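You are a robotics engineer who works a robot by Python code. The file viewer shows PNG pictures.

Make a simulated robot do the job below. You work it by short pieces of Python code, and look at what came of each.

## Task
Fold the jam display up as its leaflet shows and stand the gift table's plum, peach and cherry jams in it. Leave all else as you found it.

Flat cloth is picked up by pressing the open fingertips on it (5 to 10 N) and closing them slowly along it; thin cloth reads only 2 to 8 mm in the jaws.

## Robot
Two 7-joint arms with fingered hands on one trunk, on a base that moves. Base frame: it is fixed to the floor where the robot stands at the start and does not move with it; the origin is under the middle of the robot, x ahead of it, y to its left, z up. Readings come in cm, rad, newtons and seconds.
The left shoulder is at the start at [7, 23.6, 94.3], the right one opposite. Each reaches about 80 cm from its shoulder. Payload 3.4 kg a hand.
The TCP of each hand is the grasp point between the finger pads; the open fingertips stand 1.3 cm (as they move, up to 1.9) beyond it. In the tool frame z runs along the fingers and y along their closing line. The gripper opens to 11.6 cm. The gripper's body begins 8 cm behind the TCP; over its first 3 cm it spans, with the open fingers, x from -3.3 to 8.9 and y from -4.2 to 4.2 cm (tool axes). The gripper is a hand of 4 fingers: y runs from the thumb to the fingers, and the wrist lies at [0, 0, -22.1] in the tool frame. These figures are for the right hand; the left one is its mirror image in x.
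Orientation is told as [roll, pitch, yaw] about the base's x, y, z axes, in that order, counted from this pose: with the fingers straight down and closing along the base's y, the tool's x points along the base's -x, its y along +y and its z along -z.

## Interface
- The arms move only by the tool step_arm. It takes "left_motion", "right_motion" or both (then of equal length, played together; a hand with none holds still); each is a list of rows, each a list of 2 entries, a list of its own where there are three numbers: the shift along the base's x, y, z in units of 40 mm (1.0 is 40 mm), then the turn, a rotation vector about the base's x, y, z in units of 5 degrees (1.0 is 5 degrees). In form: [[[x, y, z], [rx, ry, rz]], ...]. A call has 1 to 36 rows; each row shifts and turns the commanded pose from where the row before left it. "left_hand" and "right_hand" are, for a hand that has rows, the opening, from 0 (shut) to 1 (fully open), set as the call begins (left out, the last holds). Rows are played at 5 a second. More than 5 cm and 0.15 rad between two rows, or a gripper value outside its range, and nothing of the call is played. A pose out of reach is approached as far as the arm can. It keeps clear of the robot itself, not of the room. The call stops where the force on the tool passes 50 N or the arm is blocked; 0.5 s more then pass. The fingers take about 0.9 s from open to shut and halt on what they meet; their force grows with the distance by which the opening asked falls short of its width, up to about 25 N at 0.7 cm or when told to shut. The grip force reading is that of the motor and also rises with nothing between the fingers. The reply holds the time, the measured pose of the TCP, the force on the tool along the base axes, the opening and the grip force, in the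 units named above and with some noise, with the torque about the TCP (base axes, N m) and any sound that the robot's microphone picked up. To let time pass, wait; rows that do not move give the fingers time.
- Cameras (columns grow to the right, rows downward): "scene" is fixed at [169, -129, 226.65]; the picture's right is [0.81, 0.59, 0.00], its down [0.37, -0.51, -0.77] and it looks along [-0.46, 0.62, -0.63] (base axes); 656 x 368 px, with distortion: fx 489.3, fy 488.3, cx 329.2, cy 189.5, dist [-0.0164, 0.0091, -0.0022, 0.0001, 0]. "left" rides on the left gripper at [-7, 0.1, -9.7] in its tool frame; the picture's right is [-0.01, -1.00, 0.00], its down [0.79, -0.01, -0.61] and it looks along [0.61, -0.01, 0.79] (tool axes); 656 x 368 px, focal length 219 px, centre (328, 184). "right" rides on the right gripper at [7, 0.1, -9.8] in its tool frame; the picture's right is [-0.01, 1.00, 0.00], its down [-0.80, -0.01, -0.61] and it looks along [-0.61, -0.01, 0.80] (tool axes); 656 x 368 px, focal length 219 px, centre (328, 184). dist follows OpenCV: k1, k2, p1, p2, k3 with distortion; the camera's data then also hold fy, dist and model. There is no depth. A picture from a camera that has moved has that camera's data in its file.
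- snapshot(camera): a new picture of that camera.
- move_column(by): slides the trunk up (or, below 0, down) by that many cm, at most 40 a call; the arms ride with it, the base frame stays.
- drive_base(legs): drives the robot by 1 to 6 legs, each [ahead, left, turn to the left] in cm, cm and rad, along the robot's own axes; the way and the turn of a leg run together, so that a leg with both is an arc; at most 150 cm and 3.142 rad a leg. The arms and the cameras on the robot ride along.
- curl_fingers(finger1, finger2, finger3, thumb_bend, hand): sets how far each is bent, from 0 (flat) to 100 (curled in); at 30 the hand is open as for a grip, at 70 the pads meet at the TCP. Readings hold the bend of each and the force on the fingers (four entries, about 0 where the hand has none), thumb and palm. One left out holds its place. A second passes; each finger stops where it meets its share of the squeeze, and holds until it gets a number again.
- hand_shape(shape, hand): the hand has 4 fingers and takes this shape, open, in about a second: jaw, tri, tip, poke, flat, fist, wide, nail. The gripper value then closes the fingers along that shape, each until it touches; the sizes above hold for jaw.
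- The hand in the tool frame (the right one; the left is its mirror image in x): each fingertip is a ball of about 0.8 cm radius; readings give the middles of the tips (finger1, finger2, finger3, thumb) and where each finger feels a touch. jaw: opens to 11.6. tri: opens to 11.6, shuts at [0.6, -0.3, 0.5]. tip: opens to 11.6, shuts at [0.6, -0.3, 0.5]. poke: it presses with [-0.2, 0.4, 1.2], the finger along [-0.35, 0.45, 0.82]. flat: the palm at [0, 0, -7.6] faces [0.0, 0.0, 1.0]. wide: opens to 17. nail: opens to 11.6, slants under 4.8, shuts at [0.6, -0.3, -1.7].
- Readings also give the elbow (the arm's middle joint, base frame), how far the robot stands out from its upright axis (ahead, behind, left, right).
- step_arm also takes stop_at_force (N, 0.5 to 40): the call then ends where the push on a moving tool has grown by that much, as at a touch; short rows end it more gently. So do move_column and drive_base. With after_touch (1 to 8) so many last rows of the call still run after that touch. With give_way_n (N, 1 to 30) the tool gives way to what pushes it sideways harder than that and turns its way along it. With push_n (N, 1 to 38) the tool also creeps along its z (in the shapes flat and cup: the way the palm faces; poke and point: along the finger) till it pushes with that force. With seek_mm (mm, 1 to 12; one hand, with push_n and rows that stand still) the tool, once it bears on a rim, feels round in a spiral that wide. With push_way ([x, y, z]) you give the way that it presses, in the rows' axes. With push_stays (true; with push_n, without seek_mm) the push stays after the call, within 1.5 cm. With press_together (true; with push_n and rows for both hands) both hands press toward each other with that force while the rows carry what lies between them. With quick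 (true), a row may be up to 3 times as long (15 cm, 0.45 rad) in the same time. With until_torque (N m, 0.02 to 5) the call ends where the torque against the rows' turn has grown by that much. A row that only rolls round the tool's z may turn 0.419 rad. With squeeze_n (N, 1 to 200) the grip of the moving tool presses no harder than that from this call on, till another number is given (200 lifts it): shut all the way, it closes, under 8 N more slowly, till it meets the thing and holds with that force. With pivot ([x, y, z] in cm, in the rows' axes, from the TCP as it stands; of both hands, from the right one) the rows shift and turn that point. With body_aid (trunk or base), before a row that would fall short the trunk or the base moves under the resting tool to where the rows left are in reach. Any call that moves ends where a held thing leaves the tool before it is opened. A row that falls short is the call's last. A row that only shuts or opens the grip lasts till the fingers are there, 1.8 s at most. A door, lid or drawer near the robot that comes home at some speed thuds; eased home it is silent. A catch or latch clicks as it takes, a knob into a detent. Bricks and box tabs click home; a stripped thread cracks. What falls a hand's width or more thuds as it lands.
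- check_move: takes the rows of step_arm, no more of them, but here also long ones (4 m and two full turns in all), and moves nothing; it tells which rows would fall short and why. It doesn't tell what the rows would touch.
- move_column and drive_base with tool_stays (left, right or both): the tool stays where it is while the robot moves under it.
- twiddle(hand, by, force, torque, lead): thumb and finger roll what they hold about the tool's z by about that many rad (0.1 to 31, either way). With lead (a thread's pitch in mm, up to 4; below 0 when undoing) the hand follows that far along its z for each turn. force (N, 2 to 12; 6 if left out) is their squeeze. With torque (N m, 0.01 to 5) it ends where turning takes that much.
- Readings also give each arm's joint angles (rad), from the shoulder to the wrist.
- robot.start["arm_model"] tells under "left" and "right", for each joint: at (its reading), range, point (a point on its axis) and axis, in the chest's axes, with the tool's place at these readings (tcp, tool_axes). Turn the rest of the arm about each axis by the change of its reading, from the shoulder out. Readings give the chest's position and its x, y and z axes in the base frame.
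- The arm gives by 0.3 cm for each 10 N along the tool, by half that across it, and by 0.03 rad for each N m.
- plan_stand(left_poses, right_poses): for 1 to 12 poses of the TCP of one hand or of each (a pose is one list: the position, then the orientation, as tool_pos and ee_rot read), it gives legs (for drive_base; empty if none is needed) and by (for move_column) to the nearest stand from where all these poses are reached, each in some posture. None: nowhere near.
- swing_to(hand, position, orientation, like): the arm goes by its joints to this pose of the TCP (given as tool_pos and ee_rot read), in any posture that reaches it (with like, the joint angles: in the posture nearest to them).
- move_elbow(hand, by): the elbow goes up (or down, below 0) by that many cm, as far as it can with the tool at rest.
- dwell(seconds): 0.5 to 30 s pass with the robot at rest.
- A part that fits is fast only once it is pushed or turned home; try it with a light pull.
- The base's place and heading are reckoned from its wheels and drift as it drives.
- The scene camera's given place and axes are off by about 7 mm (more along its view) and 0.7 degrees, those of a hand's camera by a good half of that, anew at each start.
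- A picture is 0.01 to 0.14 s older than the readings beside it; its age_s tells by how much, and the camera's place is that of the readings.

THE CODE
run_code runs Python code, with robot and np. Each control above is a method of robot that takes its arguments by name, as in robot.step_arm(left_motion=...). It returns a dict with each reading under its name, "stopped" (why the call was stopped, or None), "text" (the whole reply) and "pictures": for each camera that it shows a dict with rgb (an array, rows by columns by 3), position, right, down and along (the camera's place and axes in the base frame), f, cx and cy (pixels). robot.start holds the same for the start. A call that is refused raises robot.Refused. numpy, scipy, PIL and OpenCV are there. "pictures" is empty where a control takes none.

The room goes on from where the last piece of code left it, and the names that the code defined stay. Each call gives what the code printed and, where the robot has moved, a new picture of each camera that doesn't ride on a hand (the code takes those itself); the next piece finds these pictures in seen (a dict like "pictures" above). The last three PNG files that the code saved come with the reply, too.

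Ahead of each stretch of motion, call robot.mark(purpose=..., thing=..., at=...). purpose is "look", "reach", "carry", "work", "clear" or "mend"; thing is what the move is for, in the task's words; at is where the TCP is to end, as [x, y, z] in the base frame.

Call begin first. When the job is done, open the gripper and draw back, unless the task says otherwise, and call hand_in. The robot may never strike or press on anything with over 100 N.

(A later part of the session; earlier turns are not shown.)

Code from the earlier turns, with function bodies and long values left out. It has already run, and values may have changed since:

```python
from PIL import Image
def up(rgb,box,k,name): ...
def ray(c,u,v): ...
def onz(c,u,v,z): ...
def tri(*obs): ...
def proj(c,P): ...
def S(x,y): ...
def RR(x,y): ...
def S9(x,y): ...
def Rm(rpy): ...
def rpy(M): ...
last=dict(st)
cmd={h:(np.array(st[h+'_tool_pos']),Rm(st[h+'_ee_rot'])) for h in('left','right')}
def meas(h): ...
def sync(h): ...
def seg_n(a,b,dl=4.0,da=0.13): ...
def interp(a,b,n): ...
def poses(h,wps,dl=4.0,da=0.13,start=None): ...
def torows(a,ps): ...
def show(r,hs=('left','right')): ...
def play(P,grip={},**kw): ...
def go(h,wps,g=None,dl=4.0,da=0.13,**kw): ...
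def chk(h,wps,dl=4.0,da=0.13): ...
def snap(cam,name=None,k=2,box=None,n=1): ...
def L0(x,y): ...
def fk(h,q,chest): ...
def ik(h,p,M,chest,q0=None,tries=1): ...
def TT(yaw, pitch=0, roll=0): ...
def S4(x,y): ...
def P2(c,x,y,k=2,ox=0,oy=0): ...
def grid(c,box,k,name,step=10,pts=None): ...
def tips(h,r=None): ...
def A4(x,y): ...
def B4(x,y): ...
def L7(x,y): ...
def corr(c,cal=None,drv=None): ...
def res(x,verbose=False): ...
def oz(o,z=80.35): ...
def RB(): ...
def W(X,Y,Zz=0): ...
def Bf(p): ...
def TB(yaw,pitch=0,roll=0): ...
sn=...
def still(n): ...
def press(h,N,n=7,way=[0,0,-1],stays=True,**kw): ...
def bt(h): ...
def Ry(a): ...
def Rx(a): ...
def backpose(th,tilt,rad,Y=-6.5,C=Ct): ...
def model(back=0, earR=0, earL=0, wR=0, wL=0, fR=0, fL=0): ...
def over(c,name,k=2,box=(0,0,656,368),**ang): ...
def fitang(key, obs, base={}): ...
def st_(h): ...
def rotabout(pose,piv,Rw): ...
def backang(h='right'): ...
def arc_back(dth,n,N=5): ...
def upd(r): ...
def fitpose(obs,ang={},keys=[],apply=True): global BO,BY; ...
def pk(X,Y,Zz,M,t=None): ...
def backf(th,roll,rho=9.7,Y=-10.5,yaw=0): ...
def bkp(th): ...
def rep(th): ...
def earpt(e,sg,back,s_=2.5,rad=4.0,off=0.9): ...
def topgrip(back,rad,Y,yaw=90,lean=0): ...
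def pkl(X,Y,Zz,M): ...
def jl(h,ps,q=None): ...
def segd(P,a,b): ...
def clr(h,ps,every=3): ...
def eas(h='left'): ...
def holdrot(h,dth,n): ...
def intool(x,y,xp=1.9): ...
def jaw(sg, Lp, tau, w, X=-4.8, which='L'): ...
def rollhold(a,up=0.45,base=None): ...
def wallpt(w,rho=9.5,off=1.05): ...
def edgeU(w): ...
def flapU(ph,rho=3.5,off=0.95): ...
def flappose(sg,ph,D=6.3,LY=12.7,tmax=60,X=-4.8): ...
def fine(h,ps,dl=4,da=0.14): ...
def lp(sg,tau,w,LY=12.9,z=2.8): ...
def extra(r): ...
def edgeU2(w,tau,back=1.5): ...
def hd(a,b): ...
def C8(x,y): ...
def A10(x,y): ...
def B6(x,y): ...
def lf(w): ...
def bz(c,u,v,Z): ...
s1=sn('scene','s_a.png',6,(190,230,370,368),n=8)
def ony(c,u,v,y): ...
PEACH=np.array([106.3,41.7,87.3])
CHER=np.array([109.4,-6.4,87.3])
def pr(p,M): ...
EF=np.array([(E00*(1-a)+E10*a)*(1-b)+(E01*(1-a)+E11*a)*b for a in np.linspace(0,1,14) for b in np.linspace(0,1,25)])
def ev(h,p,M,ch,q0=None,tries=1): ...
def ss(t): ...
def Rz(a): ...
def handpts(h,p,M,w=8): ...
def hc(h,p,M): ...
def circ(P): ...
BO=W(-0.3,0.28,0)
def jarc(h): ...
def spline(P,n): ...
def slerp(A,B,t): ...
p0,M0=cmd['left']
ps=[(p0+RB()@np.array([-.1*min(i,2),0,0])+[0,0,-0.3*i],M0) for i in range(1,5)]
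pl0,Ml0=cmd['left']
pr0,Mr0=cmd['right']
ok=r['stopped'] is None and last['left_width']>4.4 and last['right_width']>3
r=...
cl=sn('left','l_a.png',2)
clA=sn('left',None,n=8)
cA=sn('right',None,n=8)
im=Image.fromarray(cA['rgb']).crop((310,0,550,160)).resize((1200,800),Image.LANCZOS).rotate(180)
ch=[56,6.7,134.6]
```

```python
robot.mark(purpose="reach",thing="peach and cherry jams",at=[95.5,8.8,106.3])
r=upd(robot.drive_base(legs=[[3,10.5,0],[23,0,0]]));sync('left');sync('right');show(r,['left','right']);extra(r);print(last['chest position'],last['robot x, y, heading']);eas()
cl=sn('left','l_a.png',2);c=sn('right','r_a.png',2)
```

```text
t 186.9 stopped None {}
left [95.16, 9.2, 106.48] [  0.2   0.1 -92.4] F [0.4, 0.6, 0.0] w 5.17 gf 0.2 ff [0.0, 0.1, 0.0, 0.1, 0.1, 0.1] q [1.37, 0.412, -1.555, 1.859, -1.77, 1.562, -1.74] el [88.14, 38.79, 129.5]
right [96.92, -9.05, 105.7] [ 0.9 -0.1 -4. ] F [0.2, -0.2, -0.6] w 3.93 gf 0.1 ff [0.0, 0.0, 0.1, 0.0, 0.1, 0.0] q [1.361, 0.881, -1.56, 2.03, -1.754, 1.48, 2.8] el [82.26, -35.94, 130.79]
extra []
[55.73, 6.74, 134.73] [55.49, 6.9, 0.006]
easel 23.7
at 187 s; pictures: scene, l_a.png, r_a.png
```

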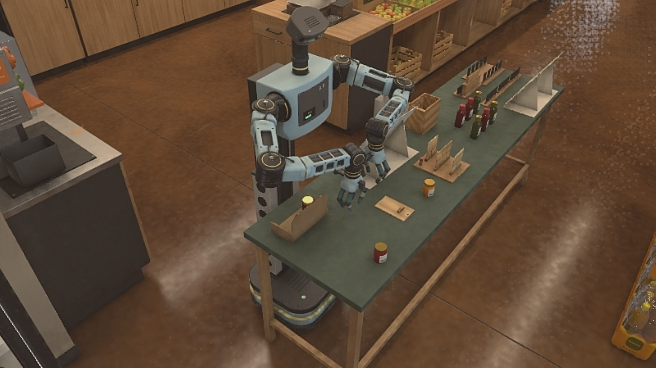

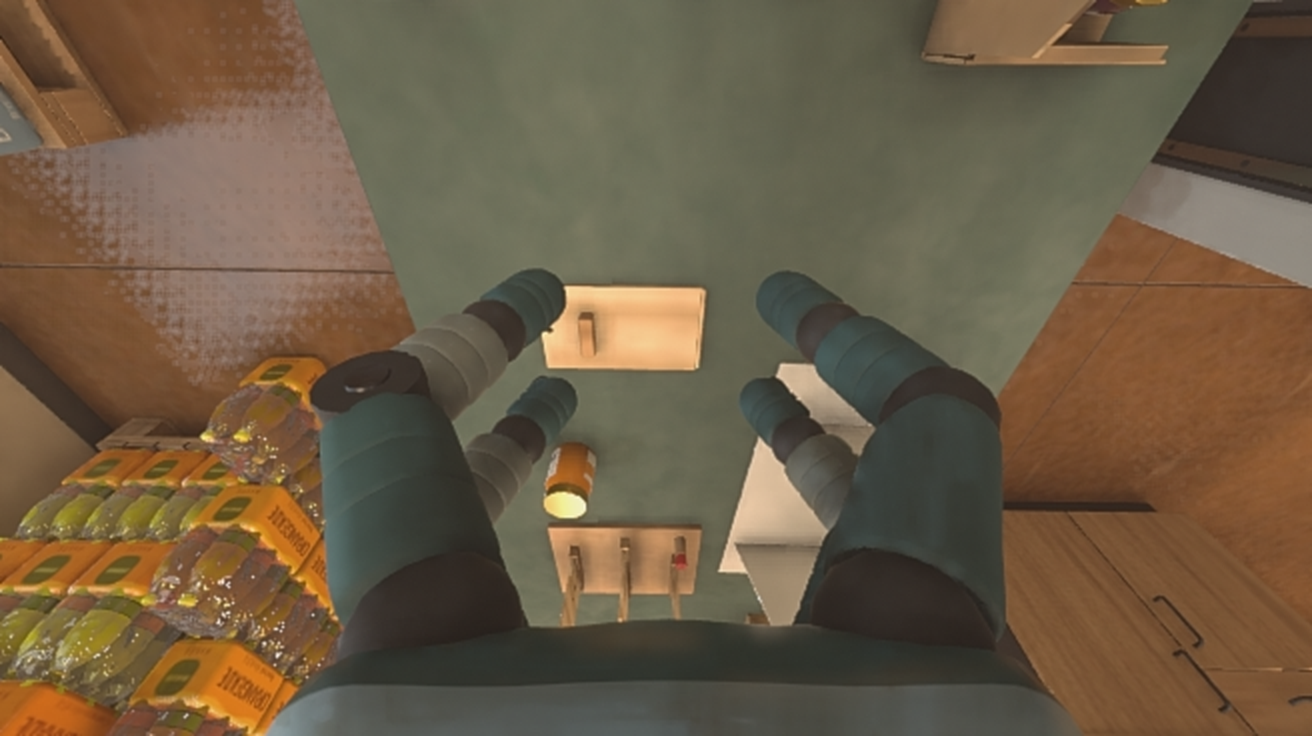

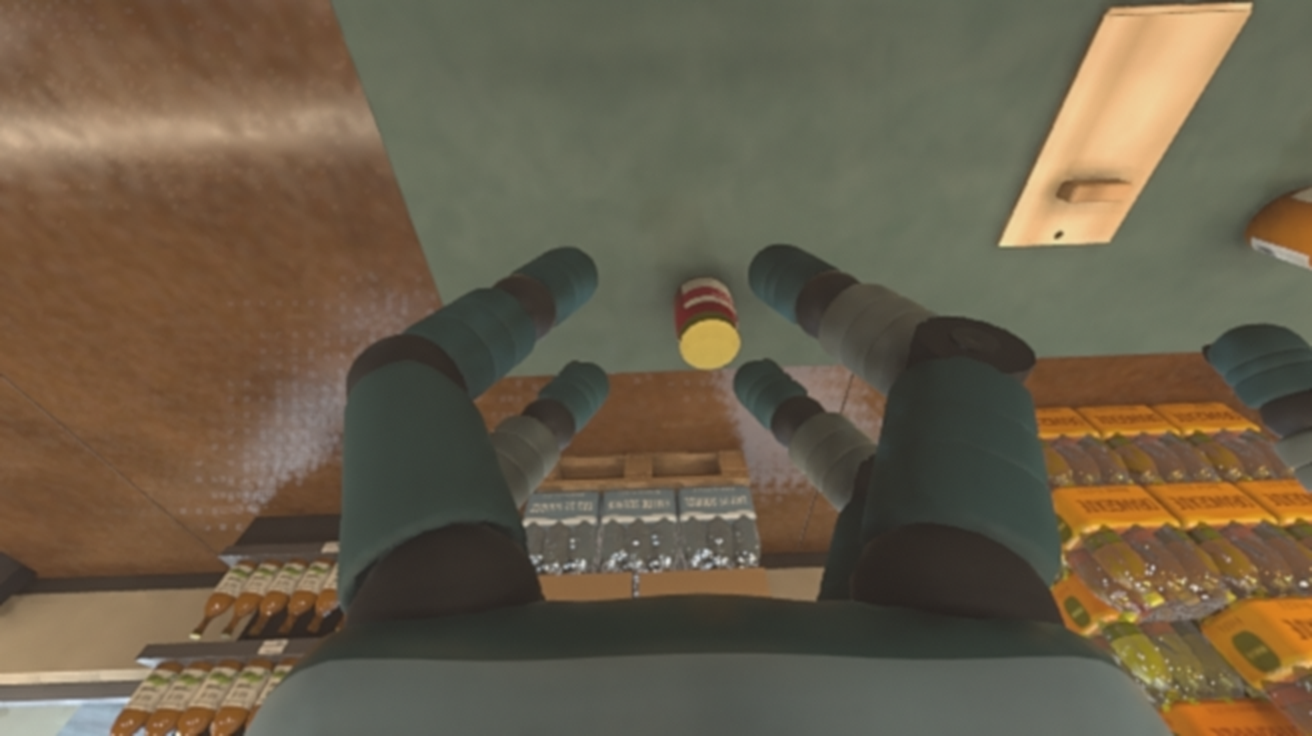

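```python
pe=onz(*P2(cl,565.5,503),87.6);ce=onz(*P2(c,709.5,344),87.6);print(pe.round(2),ce.round(2))
print('stand',onz(*P2(cl,550,526),80.8).round(1),onz(*P2(cl,701,526),80.8).round(1),'easel',onz(*P2(cl,779,365),80.3).round(1))
print('disp corner',Bf(onz(*P2(cl,1166,64),BO[2]+5.65)).round(2))
PEACH=np.r_[pe[:2],87.6];CHER=np.r_[ce[:2],87.6]
pl0,Ml0=cmd['left'];pr0,Mr0=cmd['right'];n=13
aL=PEACH+[0,0,6];aR=CHER+[0,0,6]
PLs=spline([pl0,pl0+(aL-pl0)*[.55,.45,.15],aL+[0,-3,3.5],aL],n);PRs=spline([pr0,pr0+(aR-pr0)*[.6,.6,.3],aR+[-.5,0,3.5],aR],n)
psL=[(p,slerp(Ml0,TT(-84),ss((i+1)/n))) for i,p in enumerate(PLs)];psR=[(p,slerp(Mr0,TT(62),.5*ss((i+1)/n)+.5*(i+1)/n)) for i,p in enumerate(PRs)]
dL=[(aL-[0,0,z],TT(-84)) for z in(3,6,9.3)];dR=[(aR-[0,0,z],TT(62)) for z in(3,6,9.3)]
print(robot.check_move(left_motion=torows(cmd['left'],psL+dL),right_motion=torows(cmd['right'],psR+dR))['text'])
q=None
for p,M in (psL+dL)[::3]:
    q,e,el,c_,d_=ev('left',p,M,last['chest position'],q);print(p.round(),e,el,c_,d_,q.round(2))
```

```text
[105.96  41.22  87.6 ] [109.54  -6.1   87.6 ]
stand [111.7  55.8  80.8] [90.4 56.6 80.8] easel [83.1 28.9 80.3]
disp corner [-11.31  12.03   5.65]
every row is in reach
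left fingertips at the last pose, as now bent (base frame): [[109.6, 39.7, 83.8], [109.3, 43.5, 83.8], [102.5, 42.8, 83.7], [102.9, 39.1, 83.7]]
right fingertips at the last pose, as now bent (base frame): [[106.3, -6.4, 83.6], [108.2, -3.1, 83.7], [113.0, -5.6, 83.7], [111.2, -8.9, 83.7]]
[ 96.  11. 106.] 0.0 [ 88.  40. 135.] 28.0 39.2 [ 1.61  0.44 -1.8   1.86 -1.6   1.36 -1.77]
[ 99.  18. 106.] 0.0 [ 86.  45. 134.] 26.7 39.1 [ 1.55  0.67 -1.77  1.86 -1.65  1.38 -1.95]
[103.  28. 103.] 0.0 [ 82.  49. 132.] 24.1 41.5 [ 1.44  0.87 -1.7   1.75 -1.7   1.37 -2.2 ]
[106.  37.  98.] 0.0 [ 80.  51. 130.] 21.0 46.0 [ 1.29  0.93 -1.63  1.51 -1.72  1.28 -2.45]
[106.  41.  94.] 0.0 [ 80.  51. 128.] 18.1 48.7 [ 1.17  0.94 -1.59  1.35 -1.73  1.19 -2.59]
[106.  41.  84.] 0.0 [ 81.  47. 123.] 13.3 53.0 [ 1.01  0.75 -1.6   1.03 -1.73  1.01 -2.7 ]
at 187 s; pictures: scene
```

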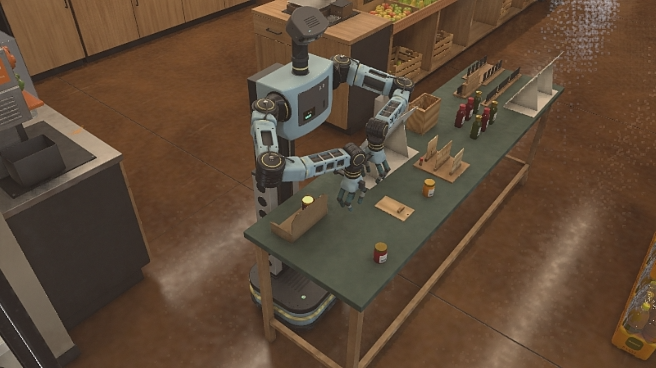

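```python
robot.mark(purpose="reach",thing="peach jam (left hand) and cherry jam (right hand)",at=(PEACH+[0,0,-3.3]).round(1).tolist())
r=play({'left':psL,'right':psR},{'left':0.66,'right':0.66});extra(r)
pts=fk('left',last['left_joint angles'],np.array(last['chest position']))[2];el=np.array(last['left_elbow']);print('easel',min(segd(EF,el,pts[5]),segd(EF,pts[1],el)))
cl=sn('left','l_a.png',2);c=sn('right','r_a.png',2)
def lidfit(c,guess,z=87.6):
    # fit the lid's outline: bright, yellow region round the projected guess
    u,v=proj(c,guess);im=c['rgb'].astype(float);out=[]
    from scipy.ndimage import map_coordinates as mc
    Y=im[...,0]*.5+im[...,1]*.7-im[...,2]*.4
    for a in np.radians(np.arange(0,360,10)):
        rr=np.linspace(1.2,3.4,90);uv=np.array([proj(c,guess+[r_*np.cos(a),r_*np.sin(a),0]) for r_ in rr])
        y=mc(Y,[uv[:,1],uv[:,0]],order=1);g=y[:-6]-y[6:];i=np.argmax(g)+3
        out.append(guess+[rr[i]*np.cos(a),rr[i]*np.sin(a),0])
    out=np.array(out);c0_,R_,e=circ(out)
    for _ in range(3):
        d=np.abs(np.linalg.norm(out[:,:2]-c0_,axis=1)-R_);k=d<max(.06,np.percentile(d,70));c0_,R_,e=circ(out[k])
    return c0_,R_,e
print(lidfit(cl,PEACH),lidfit(c,CHER))
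```

```text
t 190.3 stopped None {}
left [106.01, 41.34, 93.46] [ -0.2  -0.1 -84.1] F [0.5, -0.1, -0.2] w 7.62 gf 0.0 ff [0.1, 0.0, 0.0, 0.0, 0.0, 0.0] q [1.155, 0.942, -1.566, 1.367, -1.751, 1.199, -2.587] el [79.5, 51.12, 127.37]
right [109.63, -6.1, 93.44] [ 0.   0.2 62.1] F [0.7, -0.7, 0.8] w 7.56 gf 0.1 ff [0.0, 0.0, 0.1, 0.0, 0.0, 0.1] q [1.234, 0.407, -1.655, 1.161, -1.782, 1.253, 1.293] el [87.75, -24.68, 125.72]
extra ["left joints allow a turn about the tool's z of: [0.349, -5.585]", "right joints allow a turn about the tool's z of: [1.745, -4.189]"]
easel 17.998904780562288
(array([106.29,  42.06]), np.float64(2.28), 0.02) (array([109.57,  -6.32]), np.float64(2.28), 0.01)
at 190 s; pictures: scene, l_a.png, r_a.png
```

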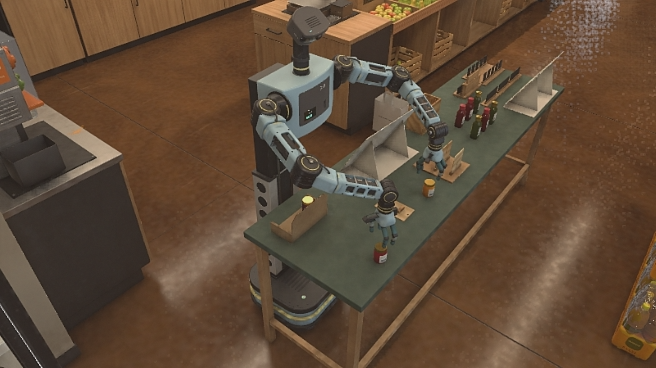

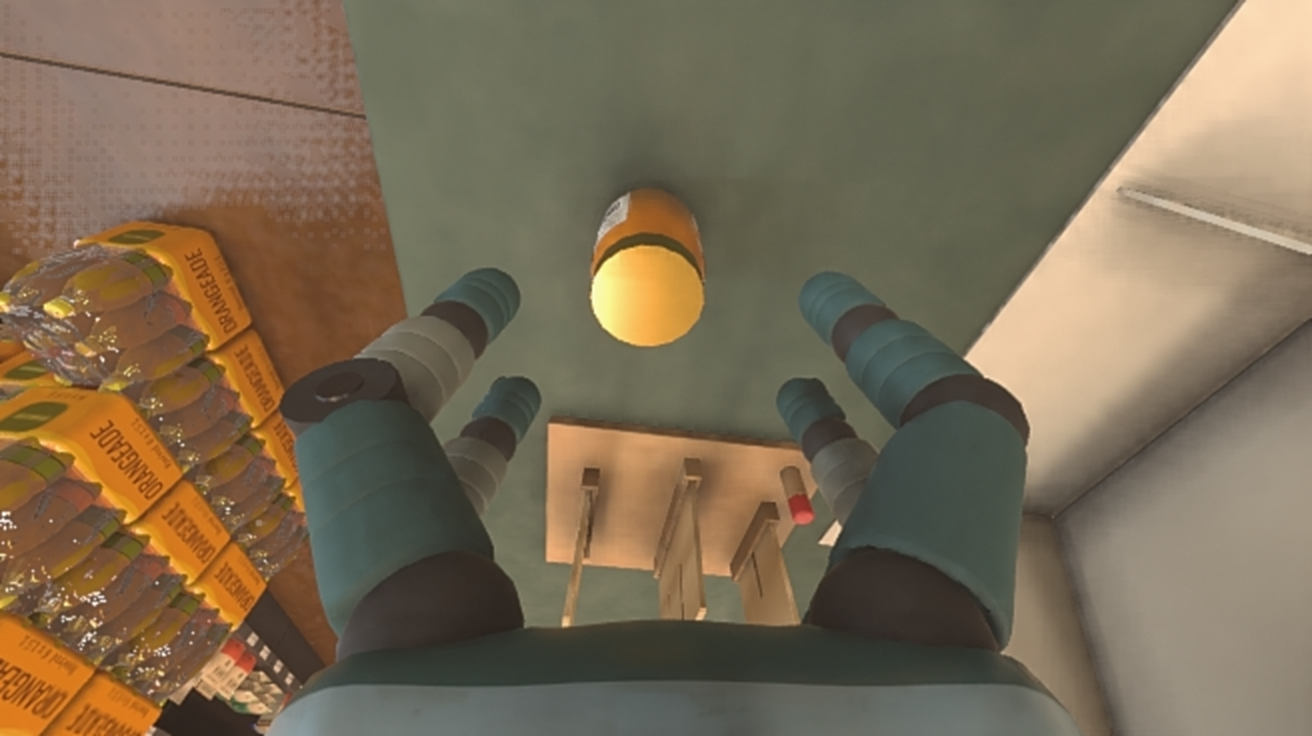

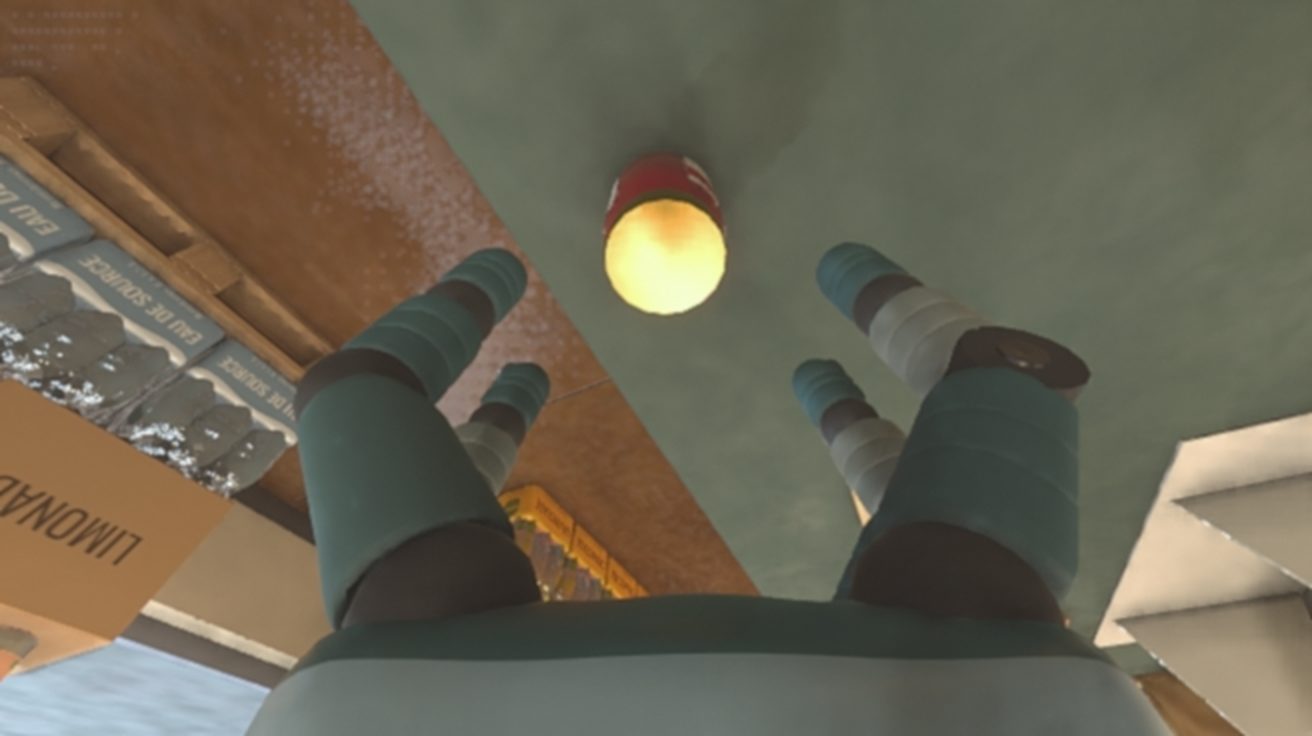

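```python
GL=np.array([106.27,42.35,84.35]);GR=np.array([109.62,-6.17,84.35])
pl0,Ml0=cmd['left'];pr0,Mr0=cmd['right']
psL=[(GL+[0,-.2,6.6],Ml0),(GL+[0,0,3.5],Ml0),(GL+[0,0,1.0],Ml0),(GL,Ml0)]
psR=[(GR+[0,0,6.6],Mr0),(GR+[0,0,3.5],Mr0),(GR+[0,0,1.0],Mr0),(GR,Mr0)]
r=play({'left':psL,'right':psR});
if r['stopped'] is None:
    r=play({'left':[cmd['left']]*3,'right':[cmd['right']]*3},{'left':0.0,'right':0.0},squeeze_n=15);extra(r)
for h in('left','right'): print(last[h+'_fingertips'],last.get(h+'_touch'),jarc(h))
cl=sn('left','l_a.png',2);c=sn('right','r_a.png',2)
```

```text
t 192.1 stopped None {}
left [106.47, 42.31, 84.25] [ -0.3  -0.1 -83.8] F [0.2, -0.5, -0.3] w 7.62 gf 0.1 ff [0.0, 0.0, 0.0, 0.1, 0.0, 0.0] q [1.004, 0.756, -1.578, 1.016, -1.728, 1.019, -2.731] el [80.82, 47.23, 122.87]
right [109.7, -6.23, 84.0] [-0.1  0.3 62.2] F [-0.1, 0.2, 0.6] w 7.56 gf 0.0 ff [0.0, 0.0, 0.0, 0.1, 0.0, 0.0] q [1.066, 0.215, -1.672, 0.768, -1.792, 1.08, 1.126] el [86.63, -19.57, 121.0]
t 195.6 stopped None {}
left [106.47, 42.27, 84.23] [ -0.3  -0.1 -83.8] F [-0.1, 0.3, 0.0] w 3.26 gf 10.8 ff [8.4, 10.9, 10.0, 0.1, 8.9, 0.0] q [1.004, 0.757, -1.58, 1.021, -1.73, 1.019, -2.728] el [80.82, 47.23, 122.87]
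right [109.69, -6.18, 84.0] [ 0.1  0.3 62.2] F [-0.1, -0.1, 0.4] w 3.25 gf 10.3 ff [9.0, 11.1, 10.0, 0.0, 10.2, 0.0] q [1.066, 0.218, -1.674, 0.777, -1.794, 1.08, 1.133] el [86.62, -19.88, 121.29]
extra ["left joints allow a turn about the tool's z of: [0.175, -5.76]", "right joints allow a turn about the tool's z of: [1.92, -4.014]"]
[[-1.94, 2.18, 0.39], [1.87, 2.69, 0.49], [1.89, -2.61, 0.44], [-1.87, -2.13, 0.4]] [[-1.47, 1.76, 0.37], [1.66, 2.14, 0.54], [1.54, -2.19, 0.44], [-1.52, -1.82, 0.38]] (array([0.3 , 0.04, 0.  ]), np.float64(3.08), 0.01)
[[1.88, 2.32, 0.5], [-1.86, 2.57, 0.51], [-1.9, -2.48, 0.43], [1.93, -2.17, 0.35]] [[1.53, 2.16, 0.51], [-1.57, 2.14, 0.53], [-1.65, -2.13, 0.37], [1.64, -1.82, 0.41]] (array([-0.16,  0.04,  0.  ]), np.float64(3.05), 0.01)
at 196 s; pictures: scene, l_a.png, r_a.png
```

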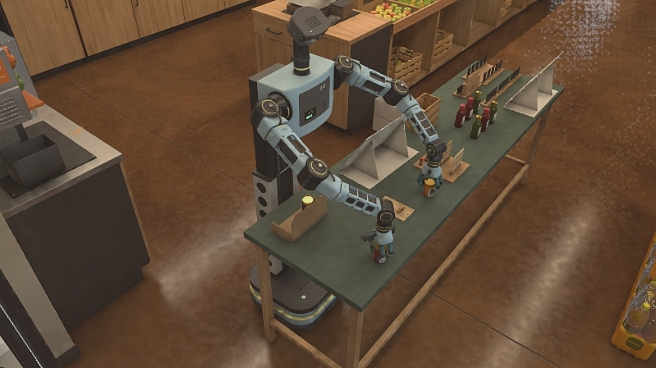

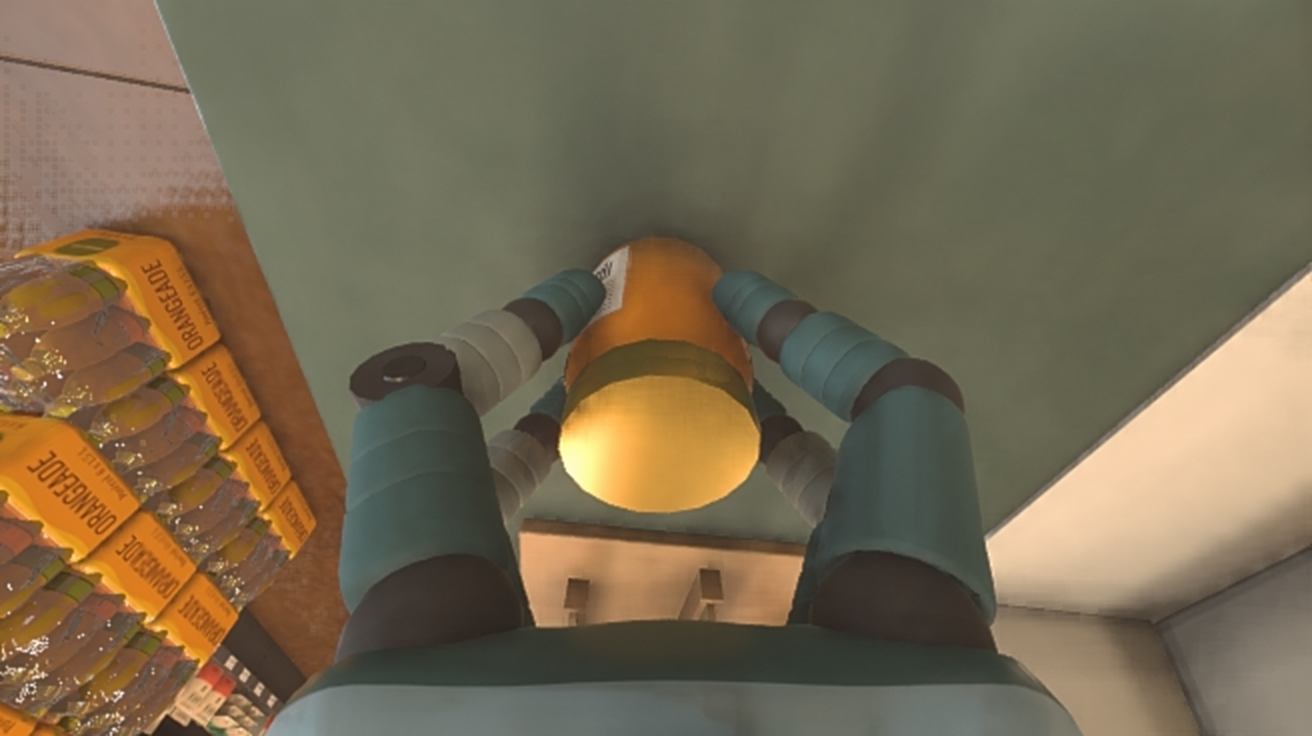

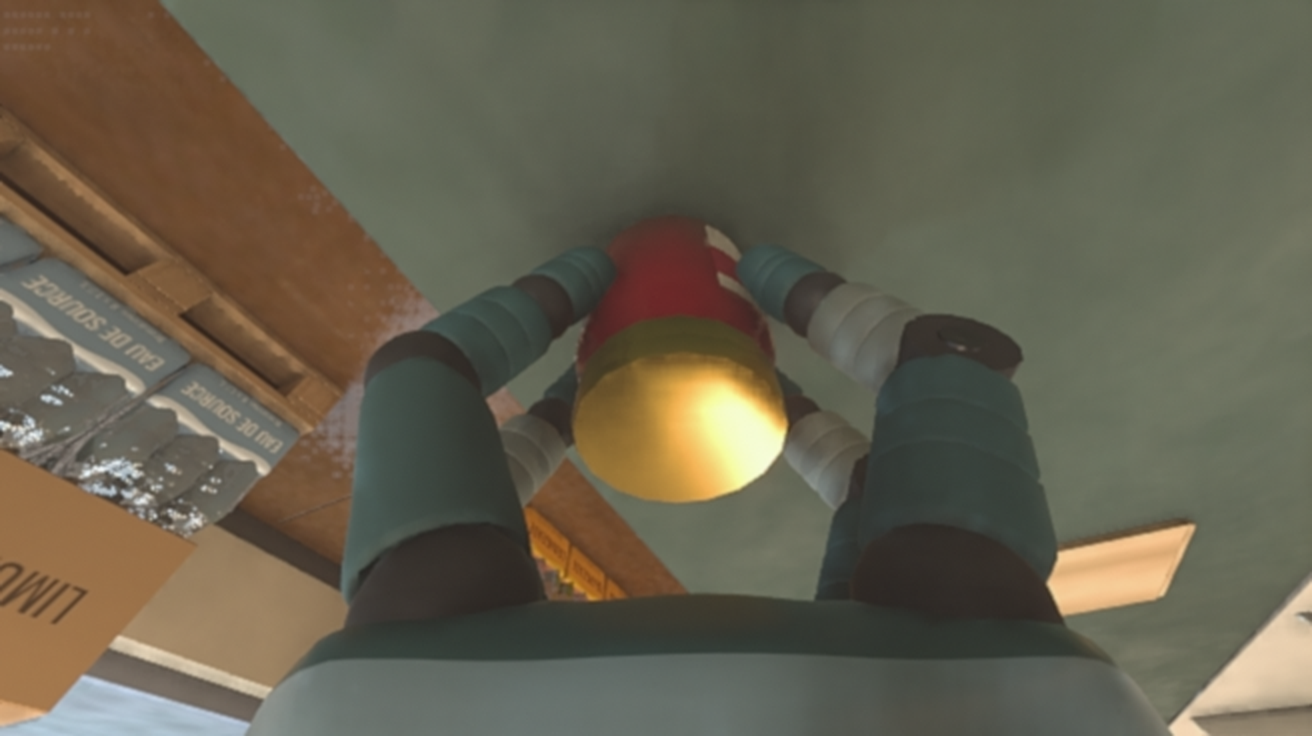

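```python
zgL=last['left_tool_pos'][2];zgR=last['right_tool_pos'][2]
ch=[29.8,-1.3,134.7]
for h,p,M,n in(('left',W(-7.2,0,4.4),TB(-90),'mid'),('left',W(-7.2,0,14),TB(-90),'mid up'),('right',W(-7.2,-7.1,4.2),TB(90),'r'),('right',W(-7.2,-7.1,20),TB(90),'r up')):
    q,e,el,c_,d_=ev(h,p,M,ch);print('  ',n,e,el,c_,d_,q.round(2))
pl0,Ml0=cmd['left'];pr0,Mr0=cmd['right'];n=17
cL=np.array([96,12.,100.5]);cR=W(-7.2,-7.1,0)+[26,8,0];cR[2]=100.3
PLs=spline([pl0,pl0+[0,0,3],pl0+[-1,-3,8],pl0+[-4,-13,13.5],cL],n);PRs=spline([pr0,pr0+[0,0,3],pr0+[-2.5,0,8],pr0+[-8,-.6,13.5],cR],n)
psL=[(p,slerp(Ml0,TB(-90),ss(max(0,i-2)/(n-3)))) for i,p in enumerate(PLs)];psR=[(p,slerp(Mr0,TB(90),ss(max(0,i-2)/(n-3)))) for i,p in enumerate(PRs)]
print(robot.check_move(left_motion=torows(cmd['left'],psL),right_motion=torows(cmd['right'],psR))['text'])
q=None
for p,M in psL[::3]+psL[-1:]:
    q,e,el,c_,d_=ev('left',p,M,last['chest position'],q);print(p.round(),e,el,c_,d_,q.round(2))
```

```text
mid 0.0 [ 59.  17. 119.] 26.5 52.8 [ 0.99 -0.08 -1.78  1.05 -2.03  1.18 -1.9 ]
   mid up 0.0 [ 62.  20. 125.] 26.5 48.4 [ 1.24  0.01 -1.79  1.36 -1.86  1.3  -1.76]
   r 0.0 [ 56. -39. 121.] 45.3 43.9 [ 0.95  0.64 -1.7   1.62 -2.14  1.13  1.19]
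   r up 0.0 [ 57. -43. 130.] 47.8 35.9 [ 1.34  0.8  -1.73  2.01 -1.85  1.35  1.3 ]
every row is in reach
left fingertips at the last pose, as now bent (base frame): [[98.3, 10.0, 100.0], [98.9, 13.8, 99.9], [93.6, 14.0, 100.0], [94.0, 10.2, 100.0]]
right fingertips at the last pose, as now bent (base frame): [[92.5, -9.2, 99.6], [92.5, -5.4, 99.6], [97.6, -5.6, 99.7], [97.1, -9.4, 99.7]]
[106.  42.  86.] 0.0 [ 81.  48. 124.] 14.1 52.4 [ 1.03  0.8  -1.59  1.08 -1.73  1.03 -2.7 ]
[106.  40.  91.] 0.0 [ 80.  50. 127.] 16.9 48.8 [ 1.13  0.91 -1.6   1.34 -1.76  1.14 -2.56]
[104.  34.  96.] 0.0 [ 80.  51. 128.] 19.3 44.4 [ 1.23  0.93 -1.64  1.6  -1.79  1.24 -2.35]
[101.  26.  99.] 0.0 [ 83.  49. 129.] 21.2 41.2 [ 1.32  0.83 -1.7   1.76 -1.8   1.3  -2.14]
[ 99.  19. 100.] 0.0 [ 86.  45. 130.] 22.7 39.8 [ 1.39  0.67 -1.76  1.83 -1.79  1.32 -1.95]
[ 97.  13. 100.] 0.0 [ 88.  41. 131.] 23.4 39.8 [ 1.43  0.5  -1.8   1.83 -1.77  1.32 -1.82]
[ 96.  12. 100.] 0.0 [ 88.  40. 131.] 23.5 39.9 [ 1.44  0.46 -1.81  1.82 -1.76  1.32 -1.79]
at 196 s; pictures: scene
```

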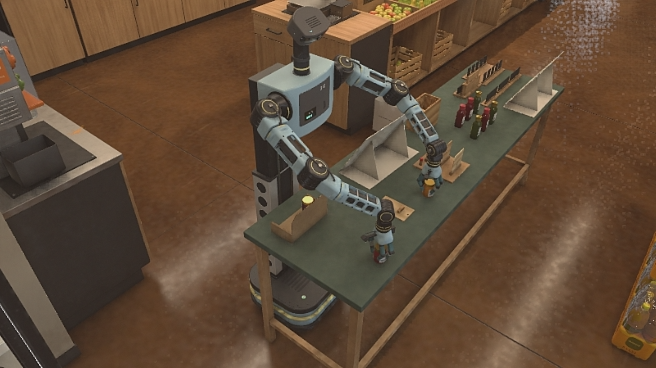

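```python
robot.mark(purpose="carry",thing="peach and cherry jams",at=(cR-[26,8,0]).round(1).tolist())
r=play({'left':psL,'right':psR});extra(r);print(jarc('left'),jarc('right'))
good=r['stopped'] is None and all(2.5<last[h+'_width']<4 and last[h+'_ft_force'][2]<-1 for h in('left','right'))
print(good)
if good:
    r=upd(robot.drive_base(legs=[[-23,0,0],[-3,-8,0]]));sync('left');sync('right');show(r,['left','right']);extra(r);print(last['chest position'],last['robot x, y, heading']);eas()
cl=sn('left','l_a.png',2);c=sn('right','r_a.png',2)
```

```text
t 200.6 stopped None {}
left [96.11, 12.12, 100.31] [ -0.2   0.1 -92.4] F [-0.4, -0.6, -2.9] w 3.12 gf 15.7 ff [11.9, 15.8, 17.2, 0.1, 15.3, 0.0] q [1.241, 0.49, -1.595, 1.827, -1.901, 1.475, -1.831] el [86.38, 40.56, 126.35]
right [94.87, -7.35, 100.04] [ 0.2  0.1 87.3] F [-1.0, -0.7, -1.6] w 3.29 gf 15.1 ff [14.9, 17.8, 15.7, 0.0, 14.6, 0.2] q [1.335, 0.815, -1.721, 2.028, -1.866, 1.36, 1.307] el [83.02, -34.32, 129.61]
extra ["left joints allow a turn about the tool's z of: [1.222, -5.236]", "right joints allow a turn about the tool's z of: [1.745, -4.363]"]
(array([0.28, 0.  , 0.  ]), np.float64(3.05), 0.02) (array([-0.11,  0.08,  0.  ]), np.float64(3.06), 0.06)
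True
t 204.0 stopped None {}
left [69.35, 3.99, 100.4] [ -0.2   0.1 -92.1] F [0.5, -0.5, -1.9] w 3.12 gf 14.8 ff [12.0, 15.9, 17.3, 0.0, 15.3, 0.0] q [1.241, 0.49, -1.595, 1.827, -1.901, 1.475, -1.831] el [60.16, 32.73, 126.4]
right [68.18, -15.54, 100.23] [ 0.1  0.1 87.6] F [-0.1, -0.4, -1.7] w 3.22 gf 15.3 ff [14.3, 18.5, 16.6, 0.0, 16.6, 0.0] q [1.335, 0.815, -1.721, 2.03, -1.866, 1.36, 1.307] el [56.14, -43.04, 129.83]
extra []
[29.39, -1.42, 134.84] [29.15, -1.44, 0.008]
easel 24.9
at 204 s; pictures: scene, l_a.png, r_a.png
```

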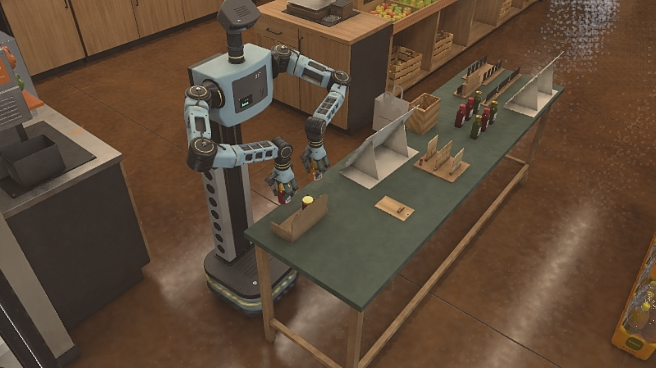

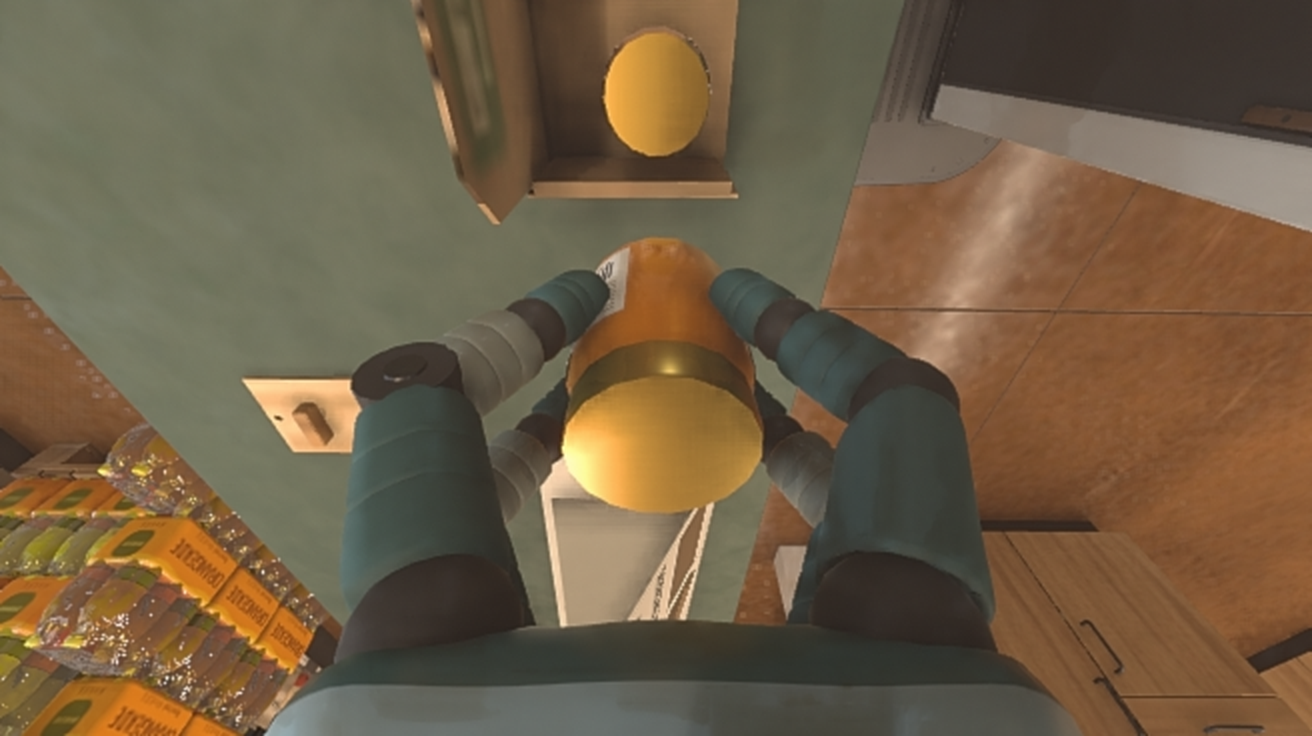

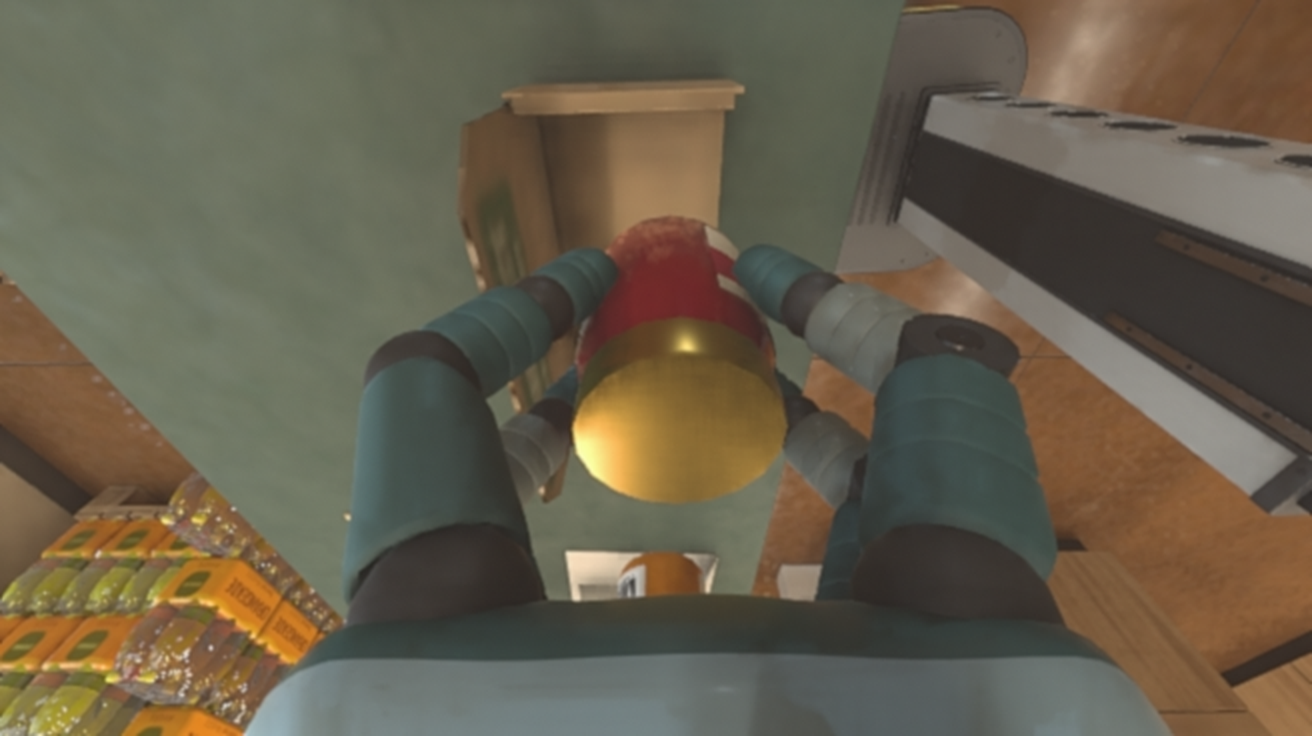

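```python
for n,(u,v,Z) in dict(Lf=(738,198,5.65),Lr=(528,197,5.65),ff1=(738,3,.15),ff2=(724,158,.15)).items(): print('L',n,Bf(onz(*P2(cl,u,v),BO[2]+Z)).round(2))
print('plum',Bf(onz(*P2(cl,657,94),87.6)).round(2))
for n,(u,v,Z) in dict(Rf=(744,87,5.65),Rr=(502,94,5.65),Rfi=(734,109,5.65),Rri=(514,114,5.65),ff1=(724,115,.15),ff2=(719,222,.15),bk1=(541,120,.15),bk2=(560,245,.15),bktop=(463,200,13.2)).items(): print('R',n,Bf(onz(*P2(c,u,v),BO[2]+Z)).round(2))
```

```text
L Lf [-12.12  11.68   5.65]
L Lr [-0.72 11.74  5.65]
L ff1 [-11.92   3.29   0.15]
L ff2 [-11.97  10.81   0.15]
plum [-7.64  6.76  7.45]
R Rf [-11.55 -12.1    5.65]
R Rr [ -0.15 -11.97   5.65]
R Rfi [-11.16 -11.22   5.65]
R Rri [ -0.54 -11.14   5.65]
R ff1 [-11.46 -10.22   0.15]
R ff2 [-11.64  -3.83   0.15]
R bk1 [ -0.54 -10.1    0.15]
R bk2 [-0.54 -2.35  0.15]
R bktop [-0.17 -9.35 13.2 ]
at 204 s; pictures: none, as the robot has not moved
```

```python
jo,R_,e=jarc('right');p0,M0=cmd['right'];Mp=TB(90)
T=W(-7.35,-7.2,0)-Mp@jo;T[2]=zgR+0.3+0.7
robot.mark(purpose="carry",thing="cherry jam",at=(T-[0,0,.7]).round(1).tolist())
P=spline([p0,T+[-.2,0,9],T+[-.1,0,4],T],7)
r=play({'right':[(p,Mp) for p in P]});st_('right')
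c=sn('right','r_a.png',2)
if r['stopped'] is None and abs(last['right_ft_force'][0])<2 and last['right_ft_force'][2]<-.5:
    p0,M0=cmd['right'];r=play({'right':[(p0+[0,0,-0.3*i],M0) for i in range(1,6)]},stop_at_force=3);extra(r);st_('right')
```

```text
t 206.1 stopped None {}
right [68.7, -15.87, 84.84] [ 0.1  0.1 87.6] F [0.8, -0.5, -2.8] w 3.22 gf 15.6 ff [14.8, 17.9, 16.4, 0.0, 16.6, 0.1] q [1.079, 0.639, -1.847, 1.639, -2.066, 1.066, 1.239] el [56.51, -38.75, 123.38]
right ftips [[1.97, 2.32, 0.41], [-1.86, 2.61, 0.56], [-1.9, -2.48, 0.43], [1.79, -2.22, 0.35]] touch [[1.39, 1.96, 0.37], [-1.61, 2.18, 0.53], [-1.66, -2.07, 0.42], [1.5, -1.82, 0.4]] tq [-0.01, -0.01, 0.0]
right tips [[-9.6, -9.49, 4.29], [-9.9, -5.66, 4.13], [-4.81, -5.6, 4.25], [-5.06, -9.29, 4.34]] tcp [-7.29 -7.51  4.69]
t 207.5 stopped stopped in row 4 (right hand): the force on the tool changed by as much as was asked; the commanded pose now lies on the row's line, as far along as the tool got {}
right [68.81, -15.88, 84.26] [ 0.1 -0.1 87.6] F [-0.9, -0.1, -0.7] w 3.27 gf 15.3 ff [14.7, 19.0, 16.9, 0.0, 16.6, 0.0] q [1.066, 0.63, -1.847, 1.62, -2.07, 1.054, 1.234] el [56.71, -38.71, 122.92]
extra ["right joints allow a turn about the tool's z of: [1.92, -4.363]", "stopped in row 4 (right hand): the force on the tool changed by as much as was asked; the commanded pose now lies on the row's line, as far along as the tool got"]
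right ftips [[1.97, 2.32, 0.41], [-1.88, 2.55, 0.37], [-1.9, -2.48, 0.43], [1.79, -2.22, 0.35]] touch [[1.36, 1.93, 0.35], [-1.63, 2.23, 0.46], [-1.73, -2.08, 0.39], [1.64, -1.8, 0.35]] tq [0.04, 0.0, 0.02]
right tips [[-9.49, -9.49, 3.7], [-9.73, -5.64, 3.75], [-4.7, -5.6, 3.68], [-4.95, -9.3, 3.75]] tcp [-7.18 -7.51  4.11]
at 207 s; pictures: scene, r_a.png
```

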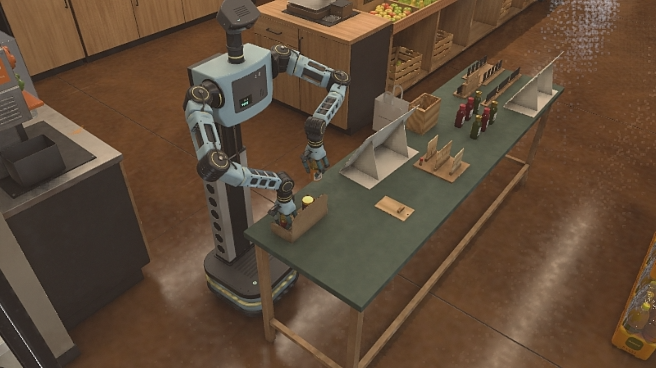

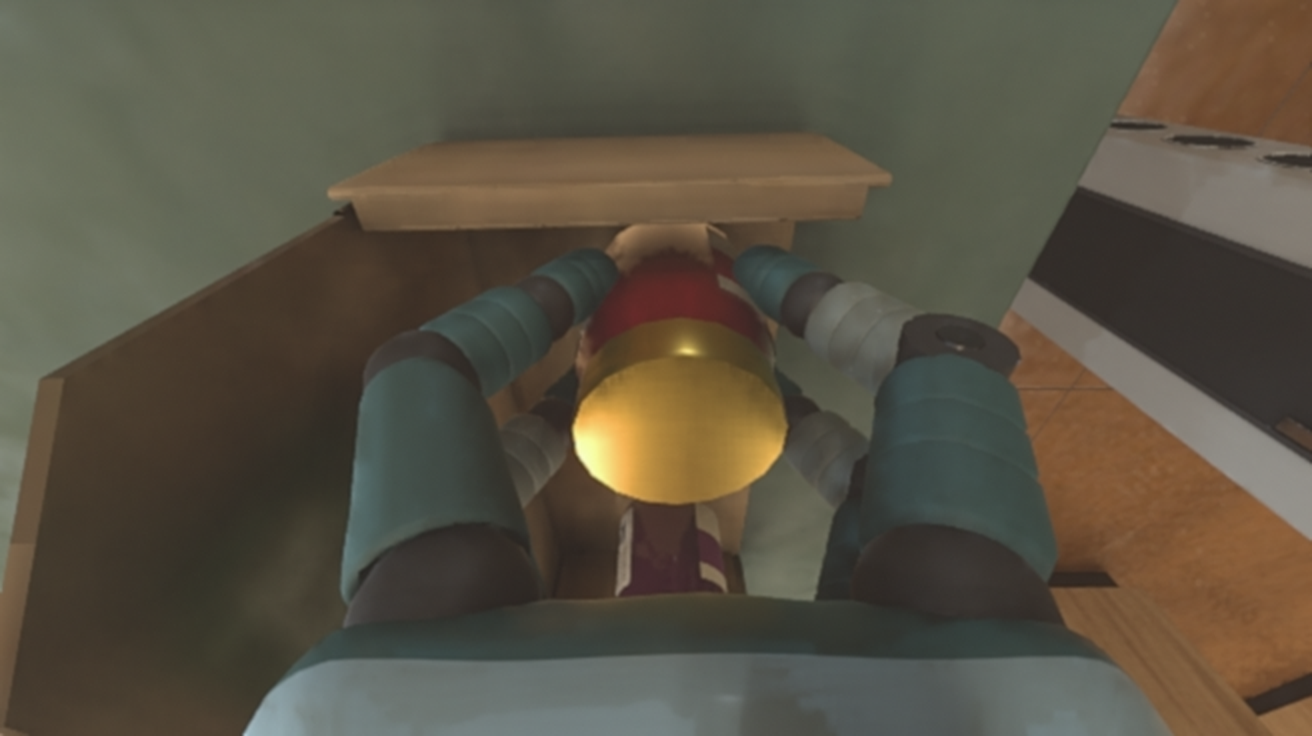

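```python
pr0,Mr0=cmd['right'];rest=np.array([58,-31,101.])
robot.mark(purpose="clear",thing="cherry jam",at=rest.tolist())
r=play({'right':[(pr0+RB()@np.array([-.2,0.1,0]),Mr0)]*3},{'right':0.44});extra(r);st_('right')
pr0,Mr0=cmd['right']
PRs=list(spline([pr0,pr0+[0,0,3],pr0+[-.2,-.2,6],pr0+[-2,-4,11],pr0+[-6,-10,15],rest],11))
jo,R_,e=jarc('left');p0,M0=cmd['left'];Mp=TB(-90)
T=W(-7.75,-0.3,0)-Mp@jo;T[2]=zgL+0.3+0.7
PLs=[p0]*4+list(spline([p0,p0+[-.2,-6,-1],T+[-.1,1.8,11],T+[-.1,0,7],T+[0,0,3.5],T],13))
PRs+=[PRs[-1]]*(len(PLs)-len(PRs))
psL=[(p,slerp(M0,Mp,min(1,max(0,i-3)/6))) for i,p in enumerate(PLs)];psR=[(p,Mr0) for p in PRs]
print([hd(a_,b_) for a_,b_ in zip(psL,psR)]);print(Bf(np.array(PLs)).round(1).tolist())
print(robot.check_move(left_motion=torows(cmd['left'],psL),right_motion=torows(cmd['right'],psR))['text'])
```

```text
t 208.8 stopped None {}
right [68.69, -15.67, 84.35] [ 0.1  0.1 87.6] F [0.5, -0.5, 0.6] w 5.21 gf 0.0 ff [0.0, 0.0, 0.0, 0.1, 0.1, 0.0] q [1.065, 0.627, -1.848, 1.623, -2.075, 1.058, 1.241] el [56.64, -38.48, 122.6]
extra ["right joints allow a turn about the tool's z of: [1.92, -4.363]"]
right ftips [[1.88, 3.41, 0.34], [-1.9, 3.42, 0.5], [-1.94, -3.39, 0.44], [1.88, -3.34, 0.51]] touch None tq [-0.01, 0.0, -0.01]
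right tips [[-10.71, -9.2, 3.87], [-10.73, -5.42, 3.7], [-3.92, -5.36, 3.75], [-3.96, -9.18, 3.69]] tcp [-7.31 -7.31  4.2 ]
[np.float64(19.8), np.float64(19.8), np.float64(20.0), np.float64(21.5), np.float64(22.7), np.float64(23.6), np.float64(24.5), np.float64(25.2), np.float64(25.5), np.float64(25.5), np.float64(25.7), np.float64(24.7), np.float64(24.4), np.float64(24.5), np.float64(24.5), np.float64(24.5), np.float64(24.5)]
[[-7.5, 12.4, 20.2], [-7.5, 12.4, 20.2], [-7.5, 12.4, 20.2], [-7.5, 12.4, 20.2], [-7.5, 11.2, 20.2], [-7.5, 9.7, 20.0], [-7.5, 8.0, 19.7], [-7.5, 6.2, 19.2], [-7.6, 4.2, 18.4], [-7.9, 2.2, 17.1], [-7.9, 0.8, 15.5], [-7.9, -0.3, 13.5], [-7.8, -0.6, 11.4], [-7.8, -0.6, 9.4], [-7.7, -0.6, 7.6], [-7.7, -0.6, 6.2], [-7.7, -0.6, 5.1]]
every row is in reach
left fingertips at the last pose, as now bent (base frame): [[70.6, -11.0, 84.8], [71.3, -7.2, 84.8], [66.1, -6.9, 84.8], [66.4, -10.8, 84.8]]
right fingertips at the last pose, as now bent (base frame): [[54.6, -32.7, 100.7], [54.7, -28.9, 100.6], [61.5, -29.2, 100.7], [61.3, -33.0, 100.7]]
at 209 s; pictures: scene
```

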